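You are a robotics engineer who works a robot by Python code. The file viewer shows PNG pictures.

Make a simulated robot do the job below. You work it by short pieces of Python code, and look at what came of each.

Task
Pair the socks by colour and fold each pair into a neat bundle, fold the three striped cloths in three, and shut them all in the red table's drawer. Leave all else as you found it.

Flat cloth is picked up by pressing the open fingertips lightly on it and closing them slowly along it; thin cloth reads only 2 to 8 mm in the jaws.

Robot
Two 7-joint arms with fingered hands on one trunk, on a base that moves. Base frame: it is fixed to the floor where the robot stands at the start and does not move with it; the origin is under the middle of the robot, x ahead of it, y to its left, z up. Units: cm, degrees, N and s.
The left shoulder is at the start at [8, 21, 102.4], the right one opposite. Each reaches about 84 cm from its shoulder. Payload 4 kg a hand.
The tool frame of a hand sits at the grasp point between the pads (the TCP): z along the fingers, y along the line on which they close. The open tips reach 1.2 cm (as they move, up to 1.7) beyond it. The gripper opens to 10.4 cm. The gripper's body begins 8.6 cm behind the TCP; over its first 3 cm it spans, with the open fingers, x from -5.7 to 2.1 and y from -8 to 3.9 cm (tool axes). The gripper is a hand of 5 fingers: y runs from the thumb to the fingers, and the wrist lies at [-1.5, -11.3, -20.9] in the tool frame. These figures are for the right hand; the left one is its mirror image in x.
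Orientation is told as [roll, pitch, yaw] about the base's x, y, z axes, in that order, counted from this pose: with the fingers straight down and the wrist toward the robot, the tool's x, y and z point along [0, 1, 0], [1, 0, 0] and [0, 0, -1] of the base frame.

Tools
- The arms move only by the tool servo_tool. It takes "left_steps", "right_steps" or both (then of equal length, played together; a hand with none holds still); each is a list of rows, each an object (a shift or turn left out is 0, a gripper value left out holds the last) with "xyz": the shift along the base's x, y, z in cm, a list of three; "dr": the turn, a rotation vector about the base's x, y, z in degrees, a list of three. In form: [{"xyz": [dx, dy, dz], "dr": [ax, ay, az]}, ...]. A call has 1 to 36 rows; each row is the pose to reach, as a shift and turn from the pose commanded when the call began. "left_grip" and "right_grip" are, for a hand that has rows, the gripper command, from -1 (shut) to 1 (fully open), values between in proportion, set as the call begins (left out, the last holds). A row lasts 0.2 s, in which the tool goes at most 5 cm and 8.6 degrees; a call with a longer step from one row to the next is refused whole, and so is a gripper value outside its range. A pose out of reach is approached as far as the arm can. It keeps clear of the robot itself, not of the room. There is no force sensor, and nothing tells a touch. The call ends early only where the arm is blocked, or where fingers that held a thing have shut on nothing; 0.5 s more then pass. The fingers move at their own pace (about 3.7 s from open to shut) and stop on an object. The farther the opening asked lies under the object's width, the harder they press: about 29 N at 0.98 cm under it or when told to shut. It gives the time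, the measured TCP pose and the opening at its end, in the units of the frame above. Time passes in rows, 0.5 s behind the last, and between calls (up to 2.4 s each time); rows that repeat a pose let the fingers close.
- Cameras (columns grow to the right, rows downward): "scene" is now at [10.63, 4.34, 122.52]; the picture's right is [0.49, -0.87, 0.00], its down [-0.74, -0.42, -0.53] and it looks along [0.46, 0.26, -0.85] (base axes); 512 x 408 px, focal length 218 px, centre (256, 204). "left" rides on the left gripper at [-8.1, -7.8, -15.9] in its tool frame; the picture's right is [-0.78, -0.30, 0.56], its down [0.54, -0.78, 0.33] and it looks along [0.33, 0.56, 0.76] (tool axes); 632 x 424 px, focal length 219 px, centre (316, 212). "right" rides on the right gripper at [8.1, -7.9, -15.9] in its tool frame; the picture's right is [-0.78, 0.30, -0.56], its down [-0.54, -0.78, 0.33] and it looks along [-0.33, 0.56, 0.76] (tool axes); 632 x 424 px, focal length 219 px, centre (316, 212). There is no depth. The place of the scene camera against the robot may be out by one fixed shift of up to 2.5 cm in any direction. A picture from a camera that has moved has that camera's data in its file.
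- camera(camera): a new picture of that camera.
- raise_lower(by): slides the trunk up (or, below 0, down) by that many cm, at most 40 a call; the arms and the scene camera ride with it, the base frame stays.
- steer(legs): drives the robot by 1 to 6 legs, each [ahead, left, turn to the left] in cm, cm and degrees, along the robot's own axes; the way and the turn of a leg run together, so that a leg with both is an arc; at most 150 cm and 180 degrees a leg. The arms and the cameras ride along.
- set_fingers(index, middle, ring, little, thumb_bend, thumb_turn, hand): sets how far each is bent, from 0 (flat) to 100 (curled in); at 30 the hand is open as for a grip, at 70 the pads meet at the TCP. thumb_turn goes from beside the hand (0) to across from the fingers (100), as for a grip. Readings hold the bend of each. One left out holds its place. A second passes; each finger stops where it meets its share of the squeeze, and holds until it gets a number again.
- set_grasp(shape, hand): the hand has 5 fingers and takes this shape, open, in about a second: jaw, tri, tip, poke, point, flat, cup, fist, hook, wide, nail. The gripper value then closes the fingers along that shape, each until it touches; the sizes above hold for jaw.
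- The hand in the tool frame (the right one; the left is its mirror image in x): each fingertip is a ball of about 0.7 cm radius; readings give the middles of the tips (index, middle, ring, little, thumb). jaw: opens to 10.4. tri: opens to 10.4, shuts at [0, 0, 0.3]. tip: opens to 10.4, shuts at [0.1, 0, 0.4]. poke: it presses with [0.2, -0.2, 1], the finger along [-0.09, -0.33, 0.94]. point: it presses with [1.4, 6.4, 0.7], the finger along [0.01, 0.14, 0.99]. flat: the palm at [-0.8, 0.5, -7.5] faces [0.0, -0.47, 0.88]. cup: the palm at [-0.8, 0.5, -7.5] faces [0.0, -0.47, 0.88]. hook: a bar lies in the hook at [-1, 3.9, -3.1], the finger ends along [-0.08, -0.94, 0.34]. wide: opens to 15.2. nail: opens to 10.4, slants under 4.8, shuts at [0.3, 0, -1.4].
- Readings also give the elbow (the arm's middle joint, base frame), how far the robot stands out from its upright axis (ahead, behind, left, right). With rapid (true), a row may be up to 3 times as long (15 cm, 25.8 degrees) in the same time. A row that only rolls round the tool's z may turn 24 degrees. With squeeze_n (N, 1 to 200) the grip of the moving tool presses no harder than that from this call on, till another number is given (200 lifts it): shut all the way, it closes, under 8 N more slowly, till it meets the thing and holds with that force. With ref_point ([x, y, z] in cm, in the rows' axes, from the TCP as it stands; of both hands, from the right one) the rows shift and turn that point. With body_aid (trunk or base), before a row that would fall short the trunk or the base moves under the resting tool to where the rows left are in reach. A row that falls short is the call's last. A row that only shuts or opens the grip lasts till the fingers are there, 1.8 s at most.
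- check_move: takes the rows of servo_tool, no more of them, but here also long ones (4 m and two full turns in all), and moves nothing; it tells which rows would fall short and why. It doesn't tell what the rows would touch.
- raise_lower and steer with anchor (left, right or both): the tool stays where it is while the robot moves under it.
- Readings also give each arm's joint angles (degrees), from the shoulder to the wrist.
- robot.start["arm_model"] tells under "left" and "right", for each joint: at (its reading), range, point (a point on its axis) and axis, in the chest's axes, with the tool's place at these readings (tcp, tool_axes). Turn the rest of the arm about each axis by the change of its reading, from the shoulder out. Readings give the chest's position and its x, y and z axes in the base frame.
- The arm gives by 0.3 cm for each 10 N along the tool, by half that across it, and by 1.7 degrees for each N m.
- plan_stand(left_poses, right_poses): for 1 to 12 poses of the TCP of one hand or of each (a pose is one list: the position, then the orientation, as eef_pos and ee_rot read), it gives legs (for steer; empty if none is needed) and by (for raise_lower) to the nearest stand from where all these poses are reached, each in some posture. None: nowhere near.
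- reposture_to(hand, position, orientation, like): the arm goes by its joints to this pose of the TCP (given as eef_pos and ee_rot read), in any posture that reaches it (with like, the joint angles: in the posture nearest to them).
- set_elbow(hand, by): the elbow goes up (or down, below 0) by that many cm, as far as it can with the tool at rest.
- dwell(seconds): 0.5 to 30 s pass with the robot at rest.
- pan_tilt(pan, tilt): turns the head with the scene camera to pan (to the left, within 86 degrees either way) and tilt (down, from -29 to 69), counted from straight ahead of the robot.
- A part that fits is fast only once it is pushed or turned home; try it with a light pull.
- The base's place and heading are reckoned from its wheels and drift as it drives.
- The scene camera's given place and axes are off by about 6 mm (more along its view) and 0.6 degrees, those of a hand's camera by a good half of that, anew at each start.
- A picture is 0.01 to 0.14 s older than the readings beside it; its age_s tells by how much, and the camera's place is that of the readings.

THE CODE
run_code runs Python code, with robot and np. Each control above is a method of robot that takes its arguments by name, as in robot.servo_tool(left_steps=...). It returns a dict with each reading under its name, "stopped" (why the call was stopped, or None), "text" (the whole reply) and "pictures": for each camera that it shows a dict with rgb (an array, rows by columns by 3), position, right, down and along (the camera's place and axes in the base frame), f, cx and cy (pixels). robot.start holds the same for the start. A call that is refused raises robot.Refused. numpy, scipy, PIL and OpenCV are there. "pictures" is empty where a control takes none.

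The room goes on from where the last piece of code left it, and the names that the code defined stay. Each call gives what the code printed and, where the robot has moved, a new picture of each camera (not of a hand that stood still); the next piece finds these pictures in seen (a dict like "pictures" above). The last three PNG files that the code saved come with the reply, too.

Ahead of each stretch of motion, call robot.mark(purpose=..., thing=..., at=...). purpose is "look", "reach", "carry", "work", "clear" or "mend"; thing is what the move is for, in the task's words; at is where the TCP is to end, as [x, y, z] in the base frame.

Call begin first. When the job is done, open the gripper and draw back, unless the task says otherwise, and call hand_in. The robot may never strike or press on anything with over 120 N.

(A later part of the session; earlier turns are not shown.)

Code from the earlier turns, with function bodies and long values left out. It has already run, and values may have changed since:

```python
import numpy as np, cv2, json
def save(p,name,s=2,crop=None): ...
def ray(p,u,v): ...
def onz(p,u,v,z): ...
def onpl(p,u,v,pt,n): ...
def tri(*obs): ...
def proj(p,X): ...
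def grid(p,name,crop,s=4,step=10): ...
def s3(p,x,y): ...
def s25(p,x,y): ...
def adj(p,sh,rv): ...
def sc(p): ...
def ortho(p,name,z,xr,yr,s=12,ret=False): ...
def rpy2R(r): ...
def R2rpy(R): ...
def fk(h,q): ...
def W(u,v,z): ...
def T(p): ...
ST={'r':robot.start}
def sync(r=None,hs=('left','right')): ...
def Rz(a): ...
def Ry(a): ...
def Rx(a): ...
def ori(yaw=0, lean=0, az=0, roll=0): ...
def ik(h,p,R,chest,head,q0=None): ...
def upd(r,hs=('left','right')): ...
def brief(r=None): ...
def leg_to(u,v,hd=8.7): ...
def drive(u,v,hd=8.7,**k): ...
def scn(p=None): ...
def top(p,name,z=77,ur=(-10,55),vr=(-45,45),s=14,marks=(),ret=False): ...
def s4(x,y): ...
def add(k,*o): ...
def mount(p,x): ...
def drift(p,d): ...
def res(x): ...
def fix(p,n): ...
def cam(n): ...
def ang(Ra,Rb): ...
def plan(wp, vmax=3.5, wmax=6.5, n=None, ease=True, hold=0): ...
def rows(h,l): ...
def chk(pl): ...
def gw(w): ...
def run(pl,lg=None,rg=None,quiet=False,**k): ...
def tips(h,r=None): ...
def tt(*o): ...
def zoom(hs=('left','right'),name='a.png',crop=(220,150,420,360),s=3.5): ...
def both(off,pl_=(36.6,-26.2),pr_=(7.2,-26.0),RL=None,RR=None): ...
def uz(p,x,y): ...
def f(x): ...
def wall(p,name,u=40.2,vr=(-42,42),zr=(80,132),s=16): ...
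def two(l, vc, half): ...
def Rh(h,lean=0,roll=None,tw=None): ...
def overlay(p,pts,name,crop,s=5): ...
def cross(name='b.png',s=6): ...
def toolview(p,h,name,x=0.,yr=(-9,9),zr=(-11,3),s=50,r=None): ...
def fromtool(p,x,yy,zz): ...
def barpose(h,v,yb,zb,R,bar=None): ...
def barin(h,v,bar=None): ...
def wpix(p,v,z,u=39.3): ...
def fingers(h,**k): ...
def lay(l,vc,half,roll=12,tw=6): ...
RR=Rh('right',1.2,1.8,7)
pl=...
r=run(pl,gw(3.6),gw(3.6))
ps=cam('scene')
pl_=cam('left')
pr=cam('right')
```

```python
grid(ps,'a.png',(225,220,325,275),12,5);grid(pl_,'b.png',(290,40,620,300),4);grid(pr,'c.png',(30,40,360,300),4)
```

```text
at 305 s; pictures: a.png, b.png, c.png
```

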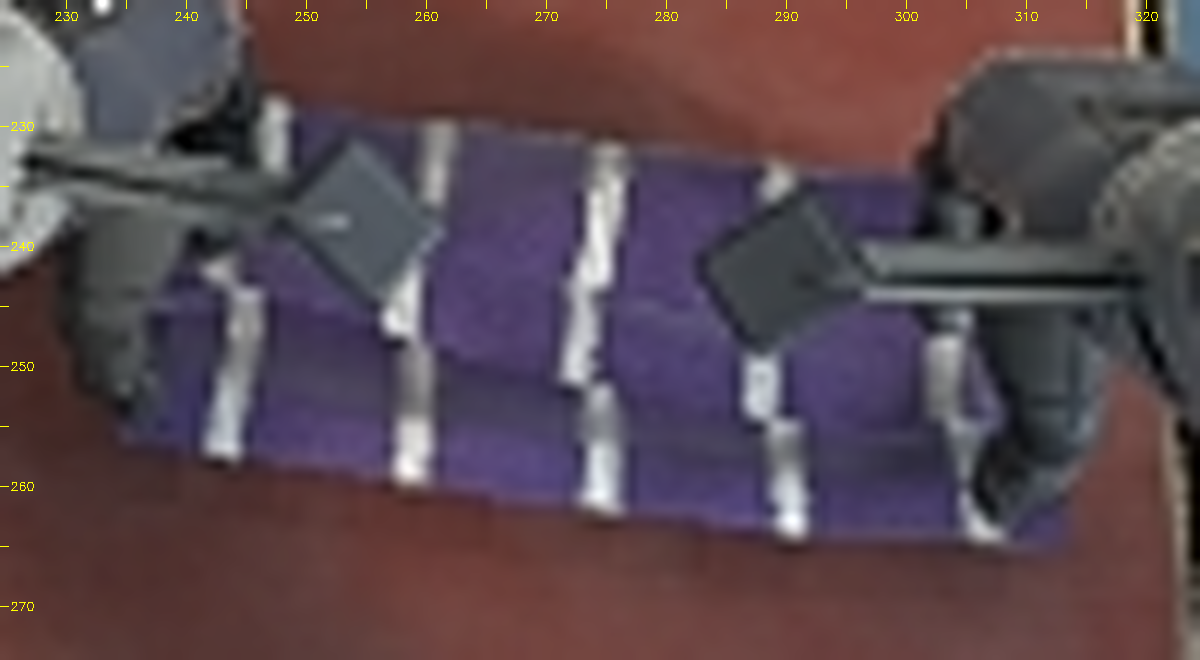

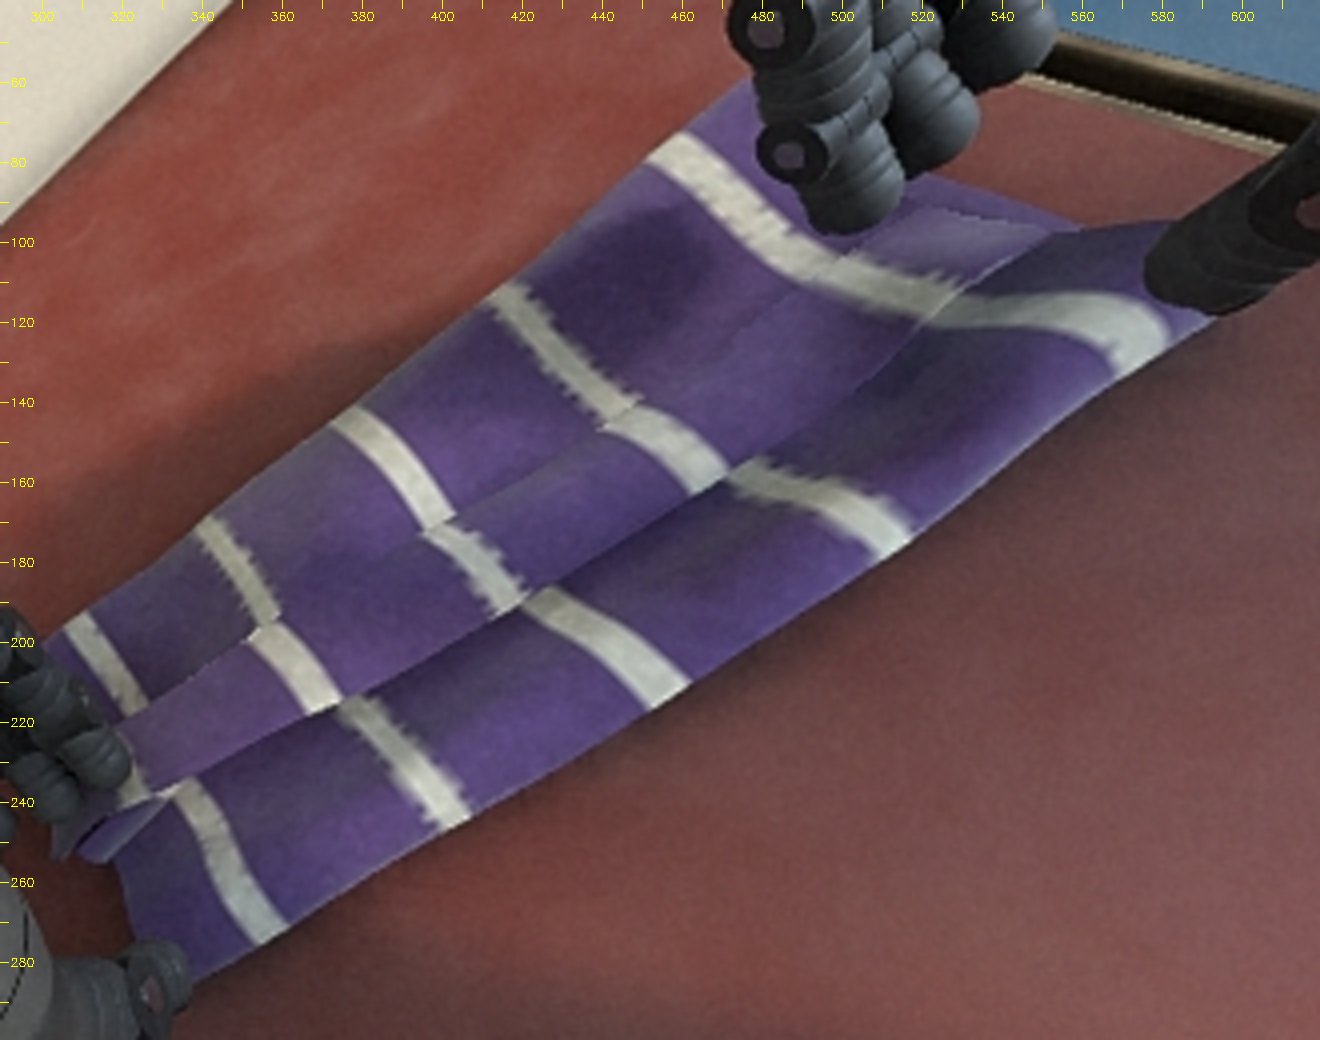

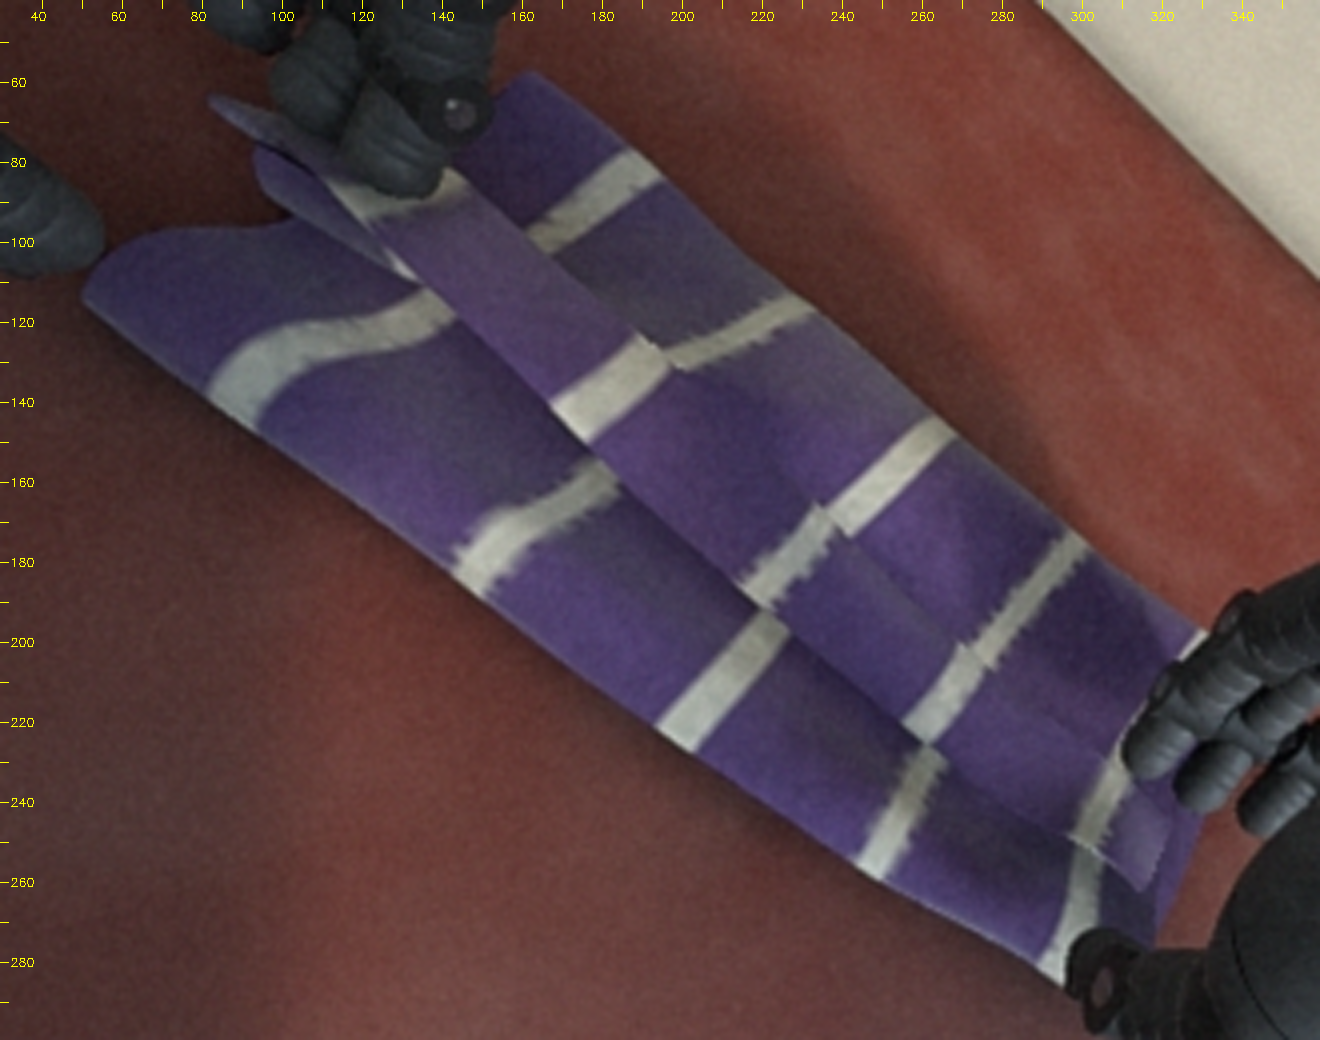

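```python
P={'s2 free':[(pl_,355,197),(pr,193,127)],'s2 crease':[(pl_,371,217),(pr,173,145),(ps,257.8,247.3)],'s2 crease LR':[(pl_,371,217),(pr,173,145)],
's3 free':[(pl_,399,171),(pr,236,168),(ps,273.3,243.3)],'s3 free LR':[(pl_,399,171),(pr,236,168)],'s3 crease':[(pl_,417,191),(pr,219,189),(ps,272.2,251.3)],'s3 crease LR':[(pl_,417,191),(pr,219,189)],
's4 free':[(pl_,445,143),(pr,272,203)],'s4 crease':[(pl_,467,161),(pr,259,223),(ps,287.7,254.3)],'s4 crease LR':[(pl_,467,161),(pr,259,223)],
's5 crease':[(pl_,524,117),(pr,301,250),(ps,303,254.3)],'R corner crease':[(pl_,552,97),(pr,315,262)],'L corner':[(pl_,304,254),(pr,82,64)],
's3 near':[(pl_,457,214),(pr,199,224)],'s3 far':[(pl_,376,143),(pr,265,146),(ps,275.3,231.5)],'s2 far':[(pl_,341,170),(pr,229,115),(ps,261,229.5)]}
for k,v in P.items(): print(k,*tt(*v))
print(tips('left').round(2),tips('right').round(2))
```

```text
s2 free [ 18.88 -17.51  79.77] [0.05, 0.05]
s2 crease [ 16.3  -17.66  79.29] [0.13, 0.17, 0.1]
s2 crease LR [ 16.37 -17.59  79.21] [0.14, 0.14]
s3 free [ 18.76 -22.48  78.86] [0.05, 0.11, 0.1]
s3 free LR [ 18.76 -22.44  78.91] [0.07, 0.07]
s3 crease [ 16.44 -22.48  77.67] [0.06, 0.1, 0.08]
s3 crease LR [ 16.42 -22.5   77.78] [0.07, 0.07]
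s4 free [ 18.5  -27.27  78.31] [0.03, 0.03]
s4 crease [ 16.12 -27.47  77.4 ] [0.06, 0.13, 0.08]
s4 crease LR [ 16.1  -27.47  77.51] [0.09, 0.09]
s5 crease [ 15.73 -32.2   78.82] [0.1, 0.17, 0.09]
R corner crease [ 15.5  -34.11  79.17] [0.03, 0.03]
L corner [ 16.36 -10.36  80.96] [0.06, 0.06]
s3 near [ 12.49 -23.43  77.91] [0.11, 0.11]
s3 far [ 23.65 -22.86  78.81] [0.04, 0.02, 0.02]
s2 far [ 23.98 -17.92  78.65] [0.08, 0.02, 0.09]
[[ 17.36 -12.83  81.62]
 [ 17.55 -11.11  81.52]
 [ 17.88  -9.47  81.89]
 [ 18.15  -7.88  83.08]
 [ 12.35 -11.59  81.67]] [[ 17.31 -31.93  81.54]
 [ 17.49 -33.63  81.41]
 [ 17.81 -35.17  81.73]
 [ 18.11 -36.78  82.81]
 [ 12.39 -33.12  81.54]]
at 305 s; pictures: none, as the robot has not moved
```

```python
robot.mark(purpose='mend',thing='purple striped cloth',at=list(W(19.5,-12.5,83.5)))
pl=plan({'left':[((15.5,-12.0,83.6),None),((19.5,-12.2,83.8),None)]},vmax=1.6)
r=run(pl)
ps2=cam('scene');pl2=cam('left');pr2=cam('right')
grid(pl2,'b.png',(290,140,560,400),4);grid(pr2,'c.png',(30,30,260,200),5)
```

```text
t 306.5 stopped None base [-36.12 -25.51] 8.5 chest z 116.37
  left [ 19.58 -12.1   83.83] cmd [ 19.5 -12.2  83.8] rpy [-2.8 -0.9 -6.7] w 3.53 elb [-16.  -0.  89.] q [ 16.  28. -30.  94.  11. -80.  11.]
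  right [ 14.9  -32.86  81.8 ] cmd [ 14.9 -33.   81.8] rpy [ 2.9 -1.   7.1] w 3.73 elb [-20. -49.  88.] q [  7.  19. -30. 100.   1. -79.  19.]
at 307 s; pictures: scene, left, b.png, c.png
```

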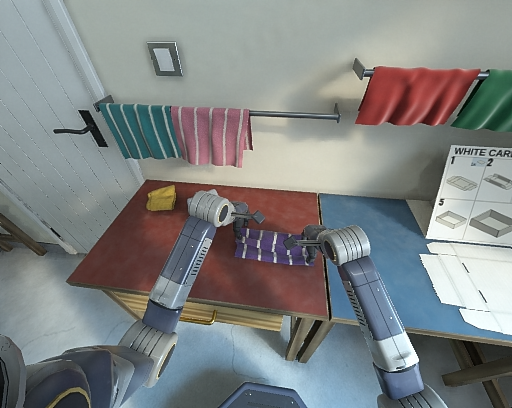

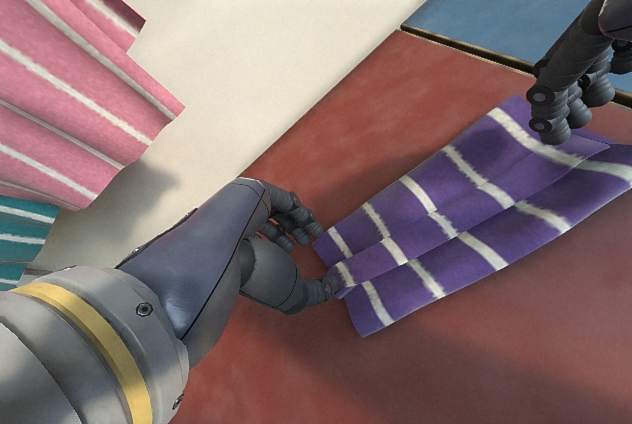

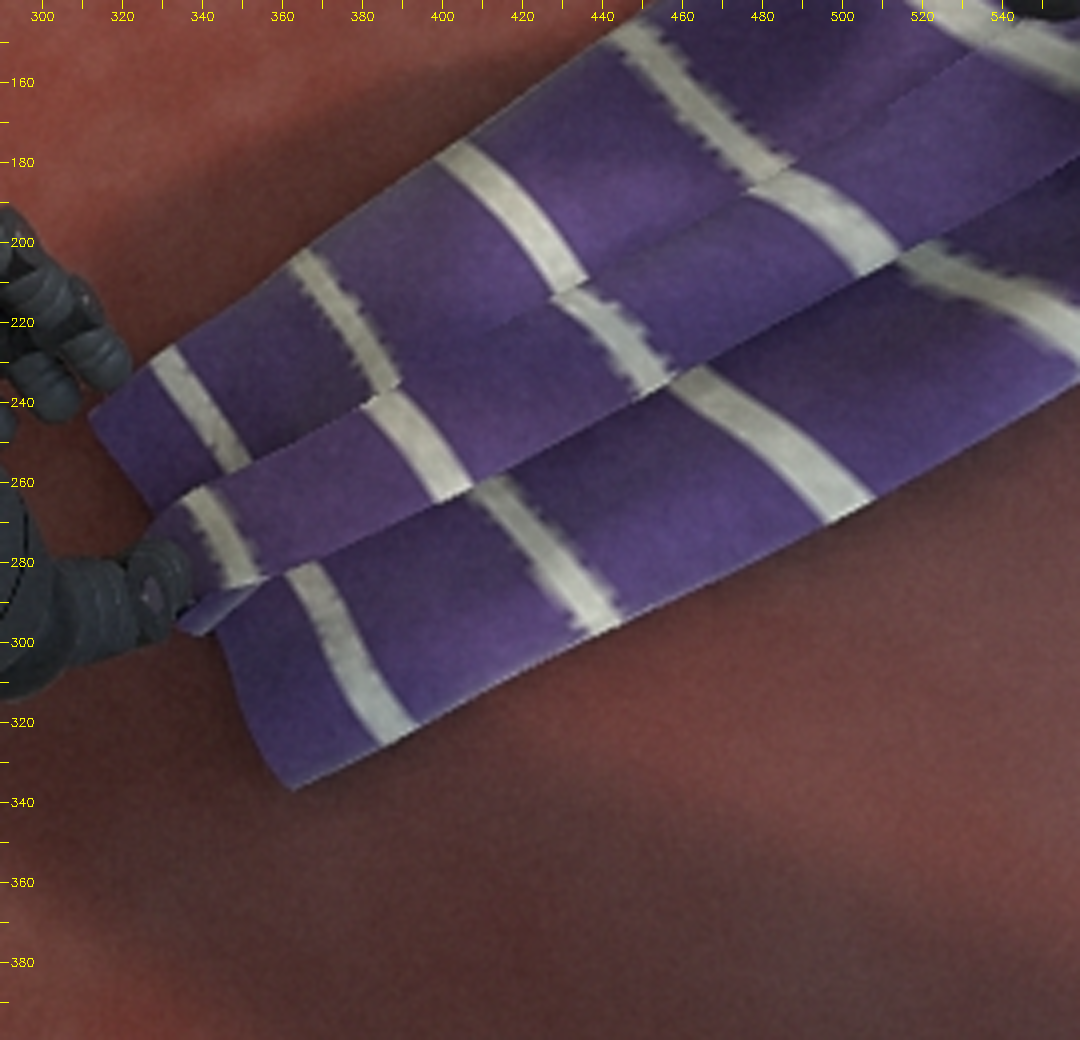

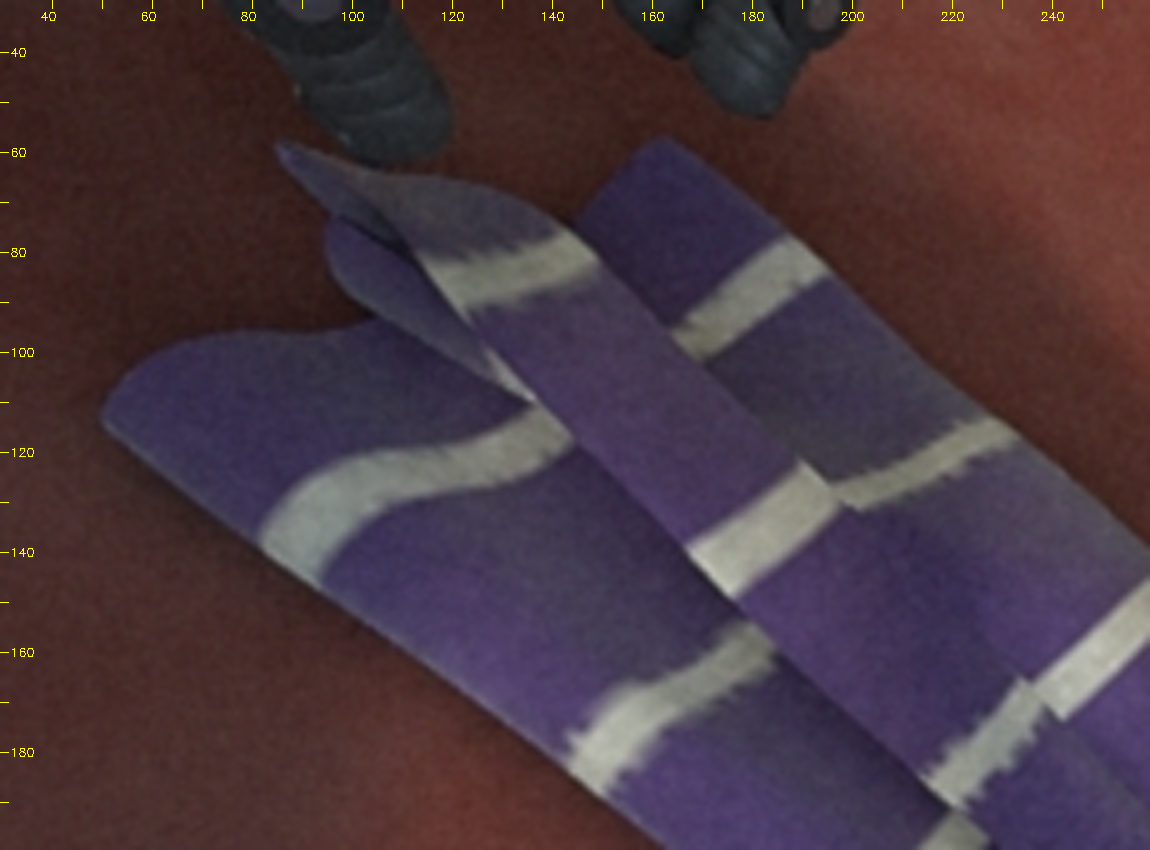

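```python
P={'s1 free':[(pl2,338,262),(pr2,146,79)],'s1 crease':[(pl2,350,285),(pr2,118,87)],
's2 free':[(pl2,385,239),(pr2,193,126),(pl_,355,197)],'s2 crease':[(pl2,403,263),(pr2,172,144),(pl_,371,217)],
's3 free':[(pl2,431,213),(pr2,236,168),(pl_,399,171)],'s3 crease':[(pl2,453,237),(pr2,219,189),(pl_,417,191)],
's4 free':[(pl2,482,184),(pr,272,203),(pl_,445,143)],'s4 crease':[(pl2,510,206),(pr,259,223),(pl_,467,161)],
's1 far':[(pl2,330,227),(pr2,191,80),(pl_,308,194)],'L far corner':[(pl2,312,243),(pr2,162,57)],'L near corner':[(pl2,362,337),(pr2,50,113)],'s1 near':[(pl2,390,323),(pr2,88,142),(pl_,357,273)],'s3 near':[(pl2,502,267),(pr,199,224),(pl_,457,214)],
'tip':[(pl_,304,254),(pr,82,64)]}
for k,v in P.items(): print(k,*tt(*v))
print(T(pl2['position']),T(pr2['position']),T(ps2['position']))
top(pl2,'a.png',79.5,(10,27),(-24,-7),48);top(pr2,'b.png',79.5,(10,27),(-24,-7),48);grid(ps2,'c.png',(225,220,325,275),12,5)
```

```text
s1 free [ 19.36 -12.54  80.4 ] [0.05, 0.05]
s1 crease [ 16.68 -12.71  80.91] [0.08, 0.08]
s2 free [ 18.72 -17.55  80.02] [0.04, 0.1, 0.07]
s2 crease [ 16.16 -17.61  79.54] [0.07, 0.18, 0.12]
s3 free [ 18.75 -22.4   78.89] [0.09, 0.1, 0.05]
s3 crease [ 16.21 -22.47  78.02] [0.16, 0.16, 0.02]
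s4 free [ 18.49 -27.27  78.33] [0.01, 0.04, 0.03]
s4 crease [ 15.86 -27.38  77.89] [0.1, 0.15, 0.09]
s1 far [ 24.17 -13.08  78.8 ] [0.06, 0.02, 0.05]
L far corner [ 23.46 -10.47  79.48] [0.02, 0.02]
L near corner [ 12.98 -10.65  78.37] [0.09, 0.09]
s1 near [ 12.86 -13.44  78.09] [0.09, 0.12, 0.08]
s3 near [ 12.36 -23.41  78.18] [0.09, 0.16, 0.08]
tip [ 16.36 -10.36  80.96] [0.06, 0.06]
[ 10.59 -18.71 100.2 ] [  5.95 -26.38  97.94] [-23.46 -23.19 138.52]
at 307 s; pictures: a.png, b.png, c.png
```

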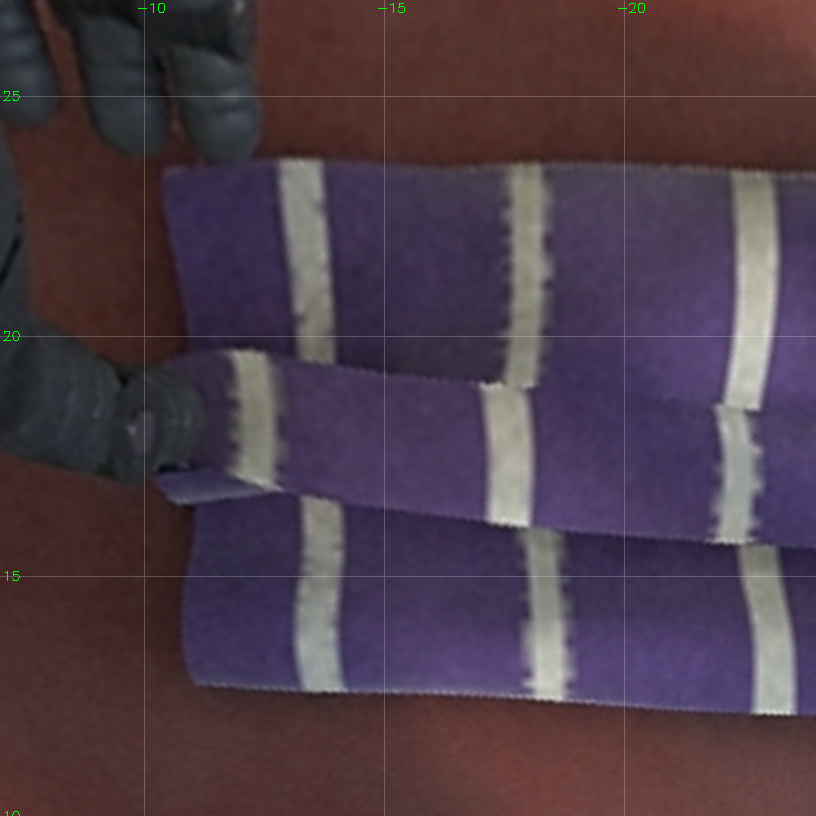

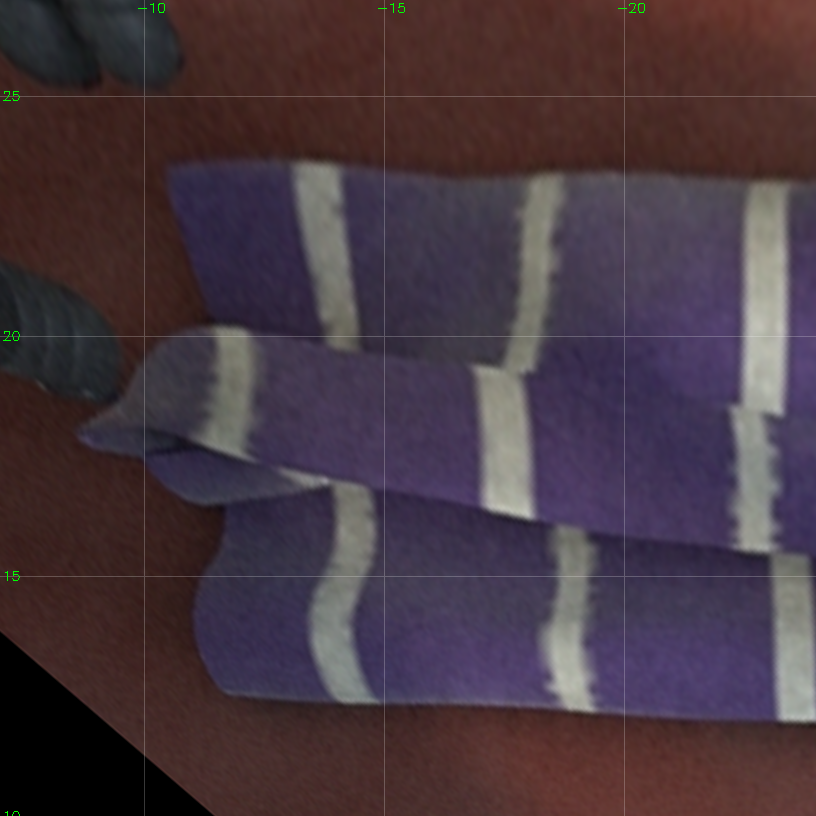

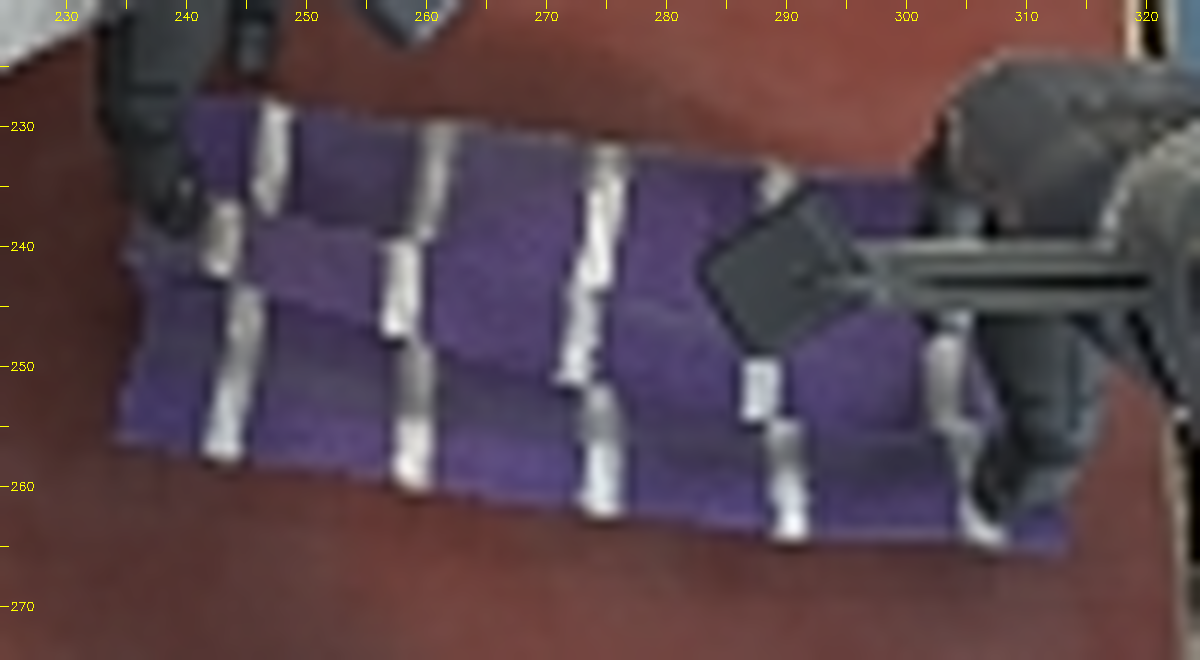

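```python
def tipat(p,R,off): return (tuple(T(W(*p)-R@np.array(off))),R)
RL=Rh('left',-18,0,7);offL=(-0.6,3.75,0.4)
robot.mark(purpose='mend',thing='purple striped cloth',at=list(W(14,-13,82.5)))
pl=plan({'left':[tipat(p,RL,offL) for p in [(22,-13.7,82.6),(21.3,-13.8,80.2),(19.0,-13.7,80.2)]]},vmax=1.2)
r=run(pl,lg=gw(6.0));print(tips('left').round(2))
pr2=cam('right');grid(pr2,'a.png',(30,10,330,250),4)
pl=plan({'left':[tipat(p,RL,offL) for p in [(18.5,-13.7,81.4),(17.3,-13.7,82.6),(15.6,-13.8,82.6)]]},vmax=0.9)
r=run(pl)
pl2=cam('left');pr2=cam('right');grid(pr2,'b.png',(30,10,330,290),4)
```

```text
t 308.7 stopped None base [-36.12 -25.51] 8.5 chest z 116.37
  left [ 15.66 -12.55  81.77] cmd [ 15.65 -12.65  81.71] rpy [-2.4 17.8 -7.2] w 5.97 elb [-13.  -0.  91.] q [ 13.  34. -29.  86.  15. -96.  13.]
  right [ 14.9  -32.86  81.81] cmd [ 14.9 -33.   81.8] rpy [ 2.9 -1.   7.1] w 3.73 elb [-20. -49.  88.] q [  7.  19. -30. 100.   1. -79.  19.]
[[ 18.93 -13.62  80.22]
 [ 19.17 -11.87  80.3 ]
 [ 19.55 -10.18  80.46]
 [ 20.26  -8.86  81.49]
 [ 11.98 -12.13  82.63]]
t 310.8 stopped None base [-36.12 -25.51] 8.5 chest z 116.37
  left [ 12.33 -12.66  84.12] cmd [ 12.25 -12.75  84.11] rpy [-2.4 17.9 -7.2] w 5.97 elb [-14.  -0.  90.] q [  13.   32.  -29.   95.   14. -103.   14.]
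  right [ 14.91 -32.86  81.81] cmd [ 14.9 -33.   81.8] rpy [ 2.9 -1.   7.1] w 3.73 elb [-20. -49.  88.] q [  7.  19. -30. 100.   1. -79.  19.]
at 311 s; pictures: scene, left, a.png, b.png
```

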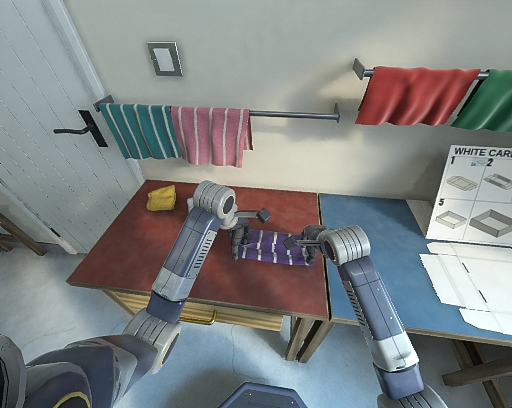

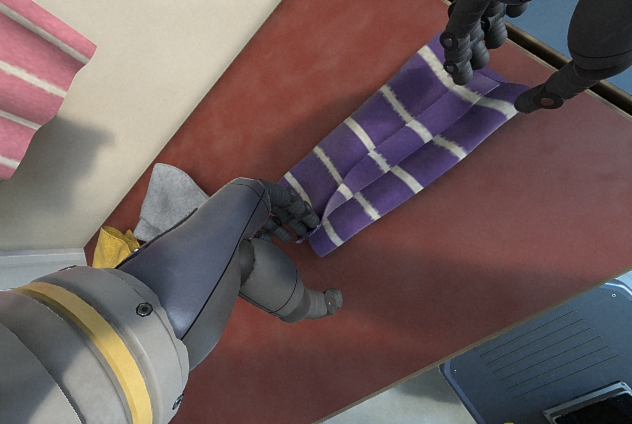

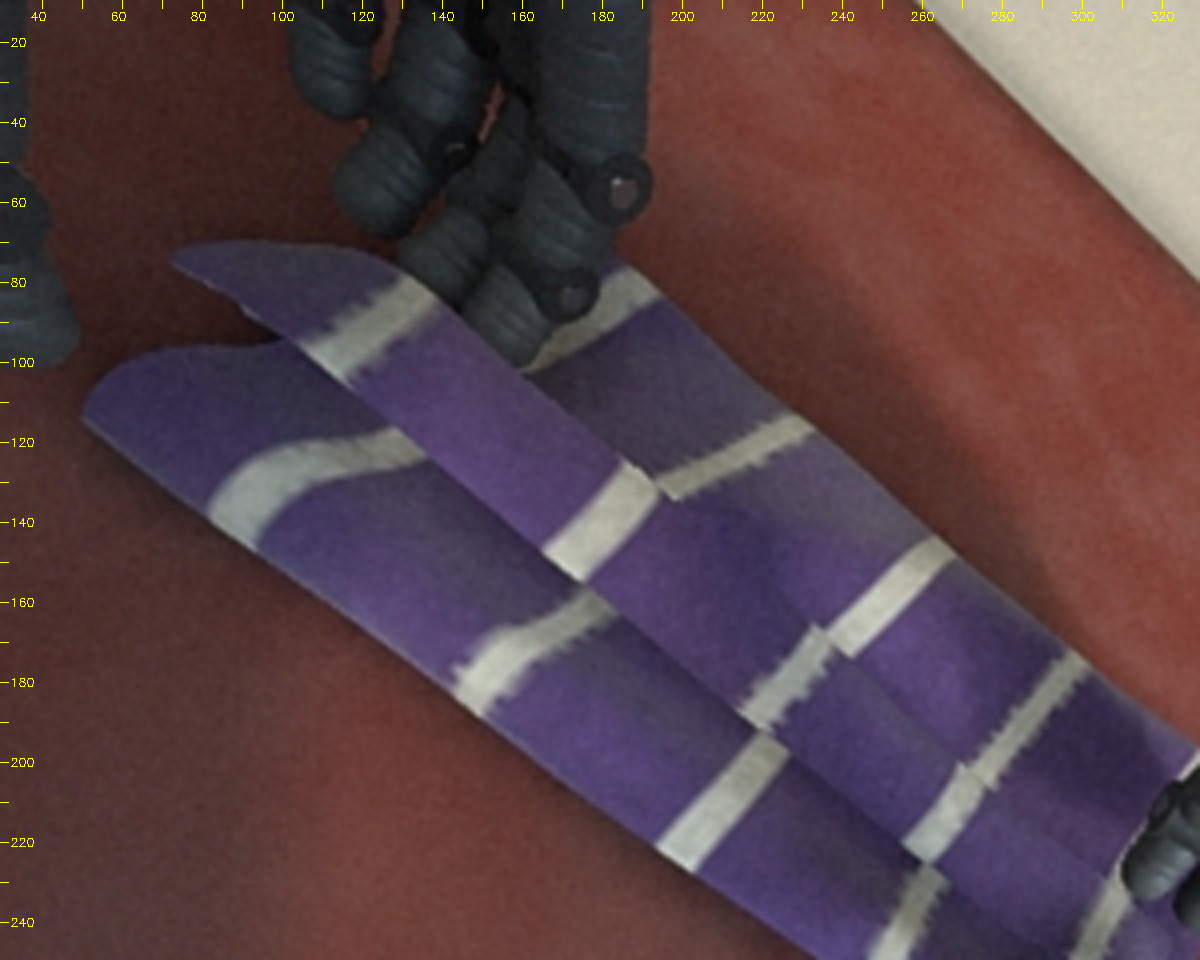

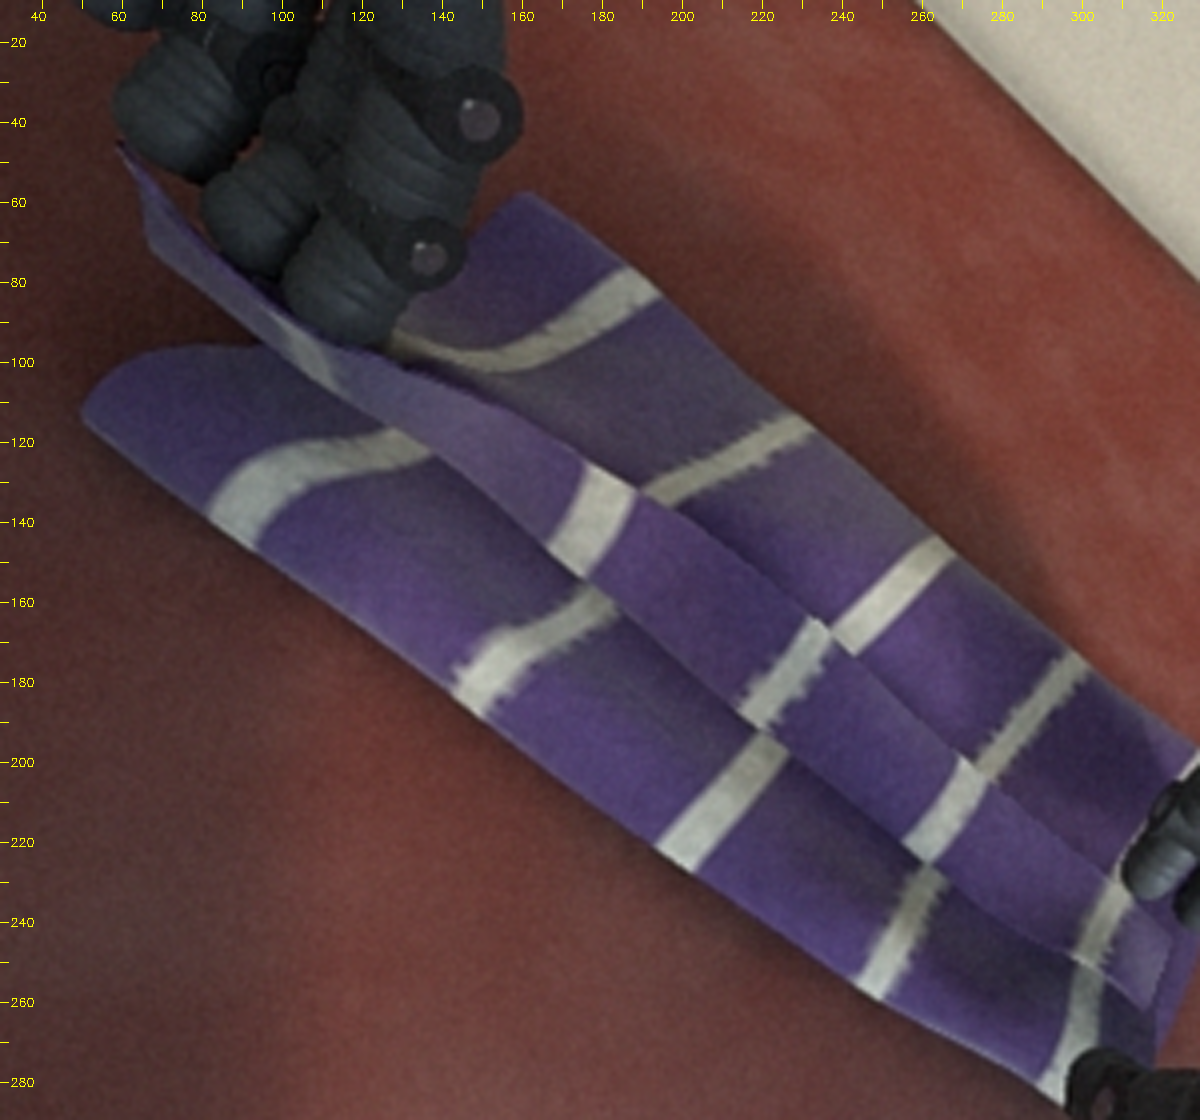

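```python
RL=Rh('left',-16,0,-12)
pl=plan({'left':[tipat(p,RL,offL) for p in [(14.6,-14.3,82.0),(15.0,-17.6,81.2),(15.5,-22.4,80.5),(15.4,-24.5,80.4)]],
 'right':[((15,-35,83.5),None),((15,-39,84.5),None),((15,-44,85),None),((15,-46,85),None)]},vmax=1.3,wmax=5)
r=run(pl)
pl2=cam('left');pr2=cam('right');ps2=cam('scene')
top(pl2,'a.png',79.5,(5,30),(-42,-5),28);top(pr2,'b.png',79.5,(5,30),(-42,-5),28)
```

```text
t 314.3 stopped None base [-36.12 -25.51] 8.5 chest z 116.37
  left [ 11.91 -24.7   81.86] cmd [ 11.86 -24.69  81.83] rpy [ 3.1 15.7 12.3] w 5.97 elb [-12.  -6.  91.] q [  -8.   36.  -34.   84.    2. -104.   50.]
  right [ 14.96 -45.95  84.98] cmd [ 15. -46.  85.] rpy [ 3.  -1.   7.1] w 3.73 elb [-21. -51.  88.] q [ 23.  20. -20. 105.  14. -86.  -4.]
at 314 s; pictures: scene, right, left, a.png, b.png
```

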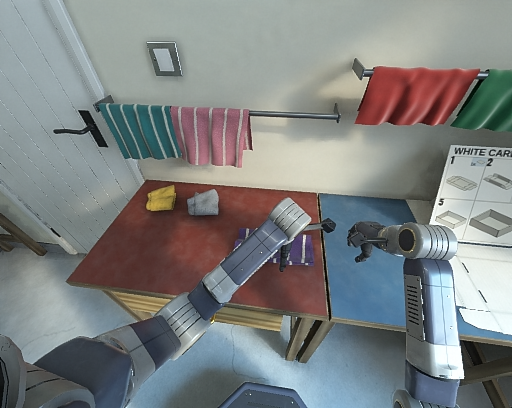

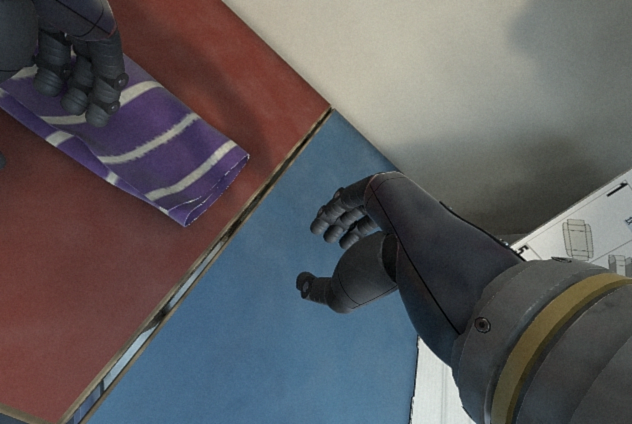

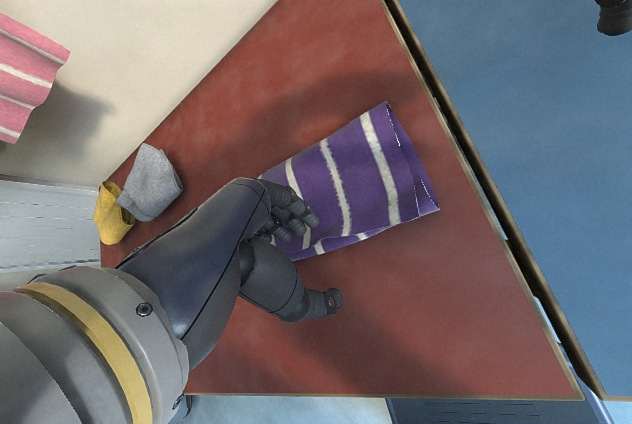

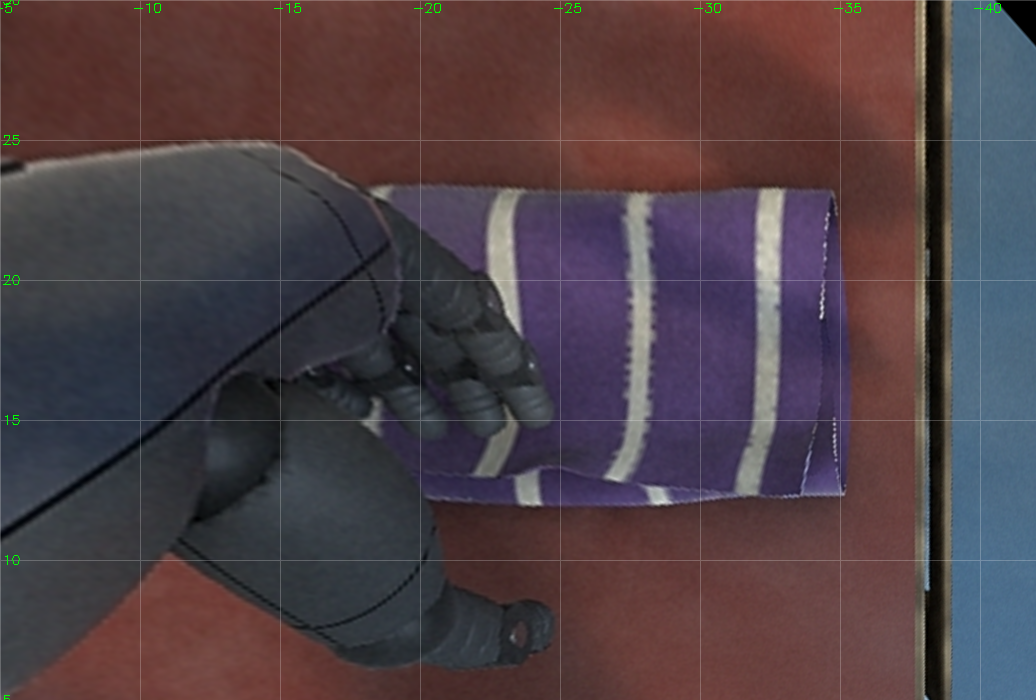

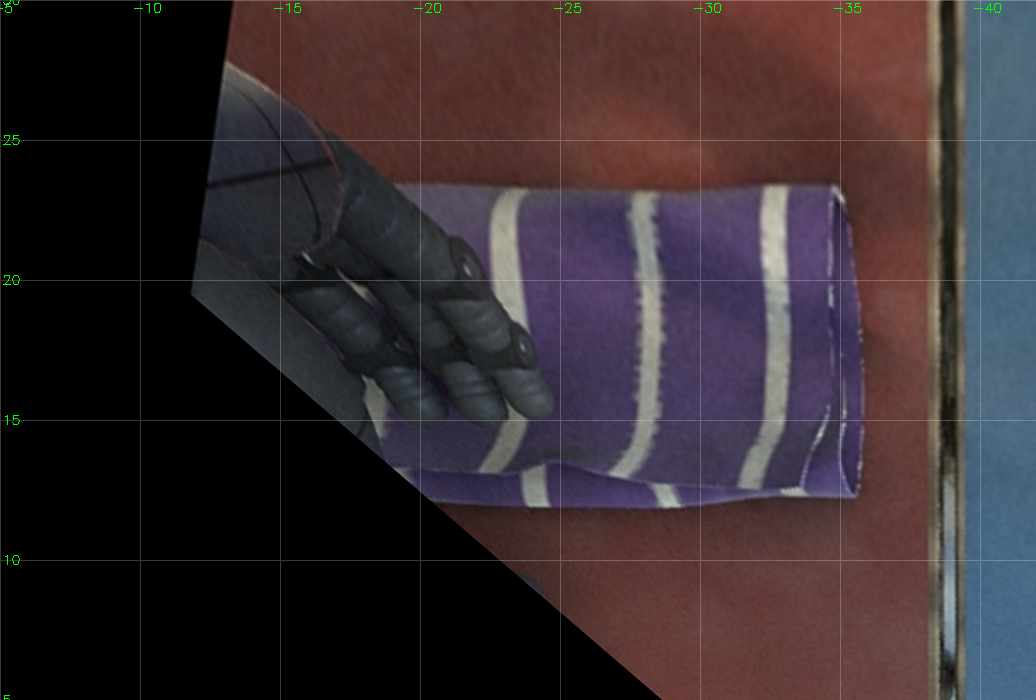

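```python
robot.mark(purpose='clear',thing='purple striped cloth',at=list(W(10,2,90)))
pl=plan({'left':[((11.3,-24.3,85),None),((10,-12,88),Rh('left',-5,0,0)),((10,2,89),Rh('left',8,5,10))]},vmax=3.5)
r=run(pl)
pl2=cam('left');pr2=cam('right');ps2=cam('scene')
top(pl2,'a.png',79.3,(5,30),(-42,-5),28);top(ps2,'b.png',79.3,(5,30),(-42,-5),28);grid(pl2,'c.png',(340,60,632,300),4)
```

```text
t 317.4 stopped None base [-36.12 -25.51] 8.5 chest z 116.34
  left [10.08  1.98 89.04] cmd [10.  2. 89.] rpy [-3.7 -8.  -9.8] w 5.97 elb [-24.   0.  87.] q [ 43.  16. -19. 116.  30. -91. -20.]
  right [ 14.96 -45.86  84.98] cmd [ 15. -46.  85.] rpy [ 2.9 -1.   7.1] w 3.73 elb [-20. -51.  88.] q [ 23.  20. -20. 105.  14. -86.  -4.]
at 317 s; pictures: scene, left, a.png, b.png, c.png
```

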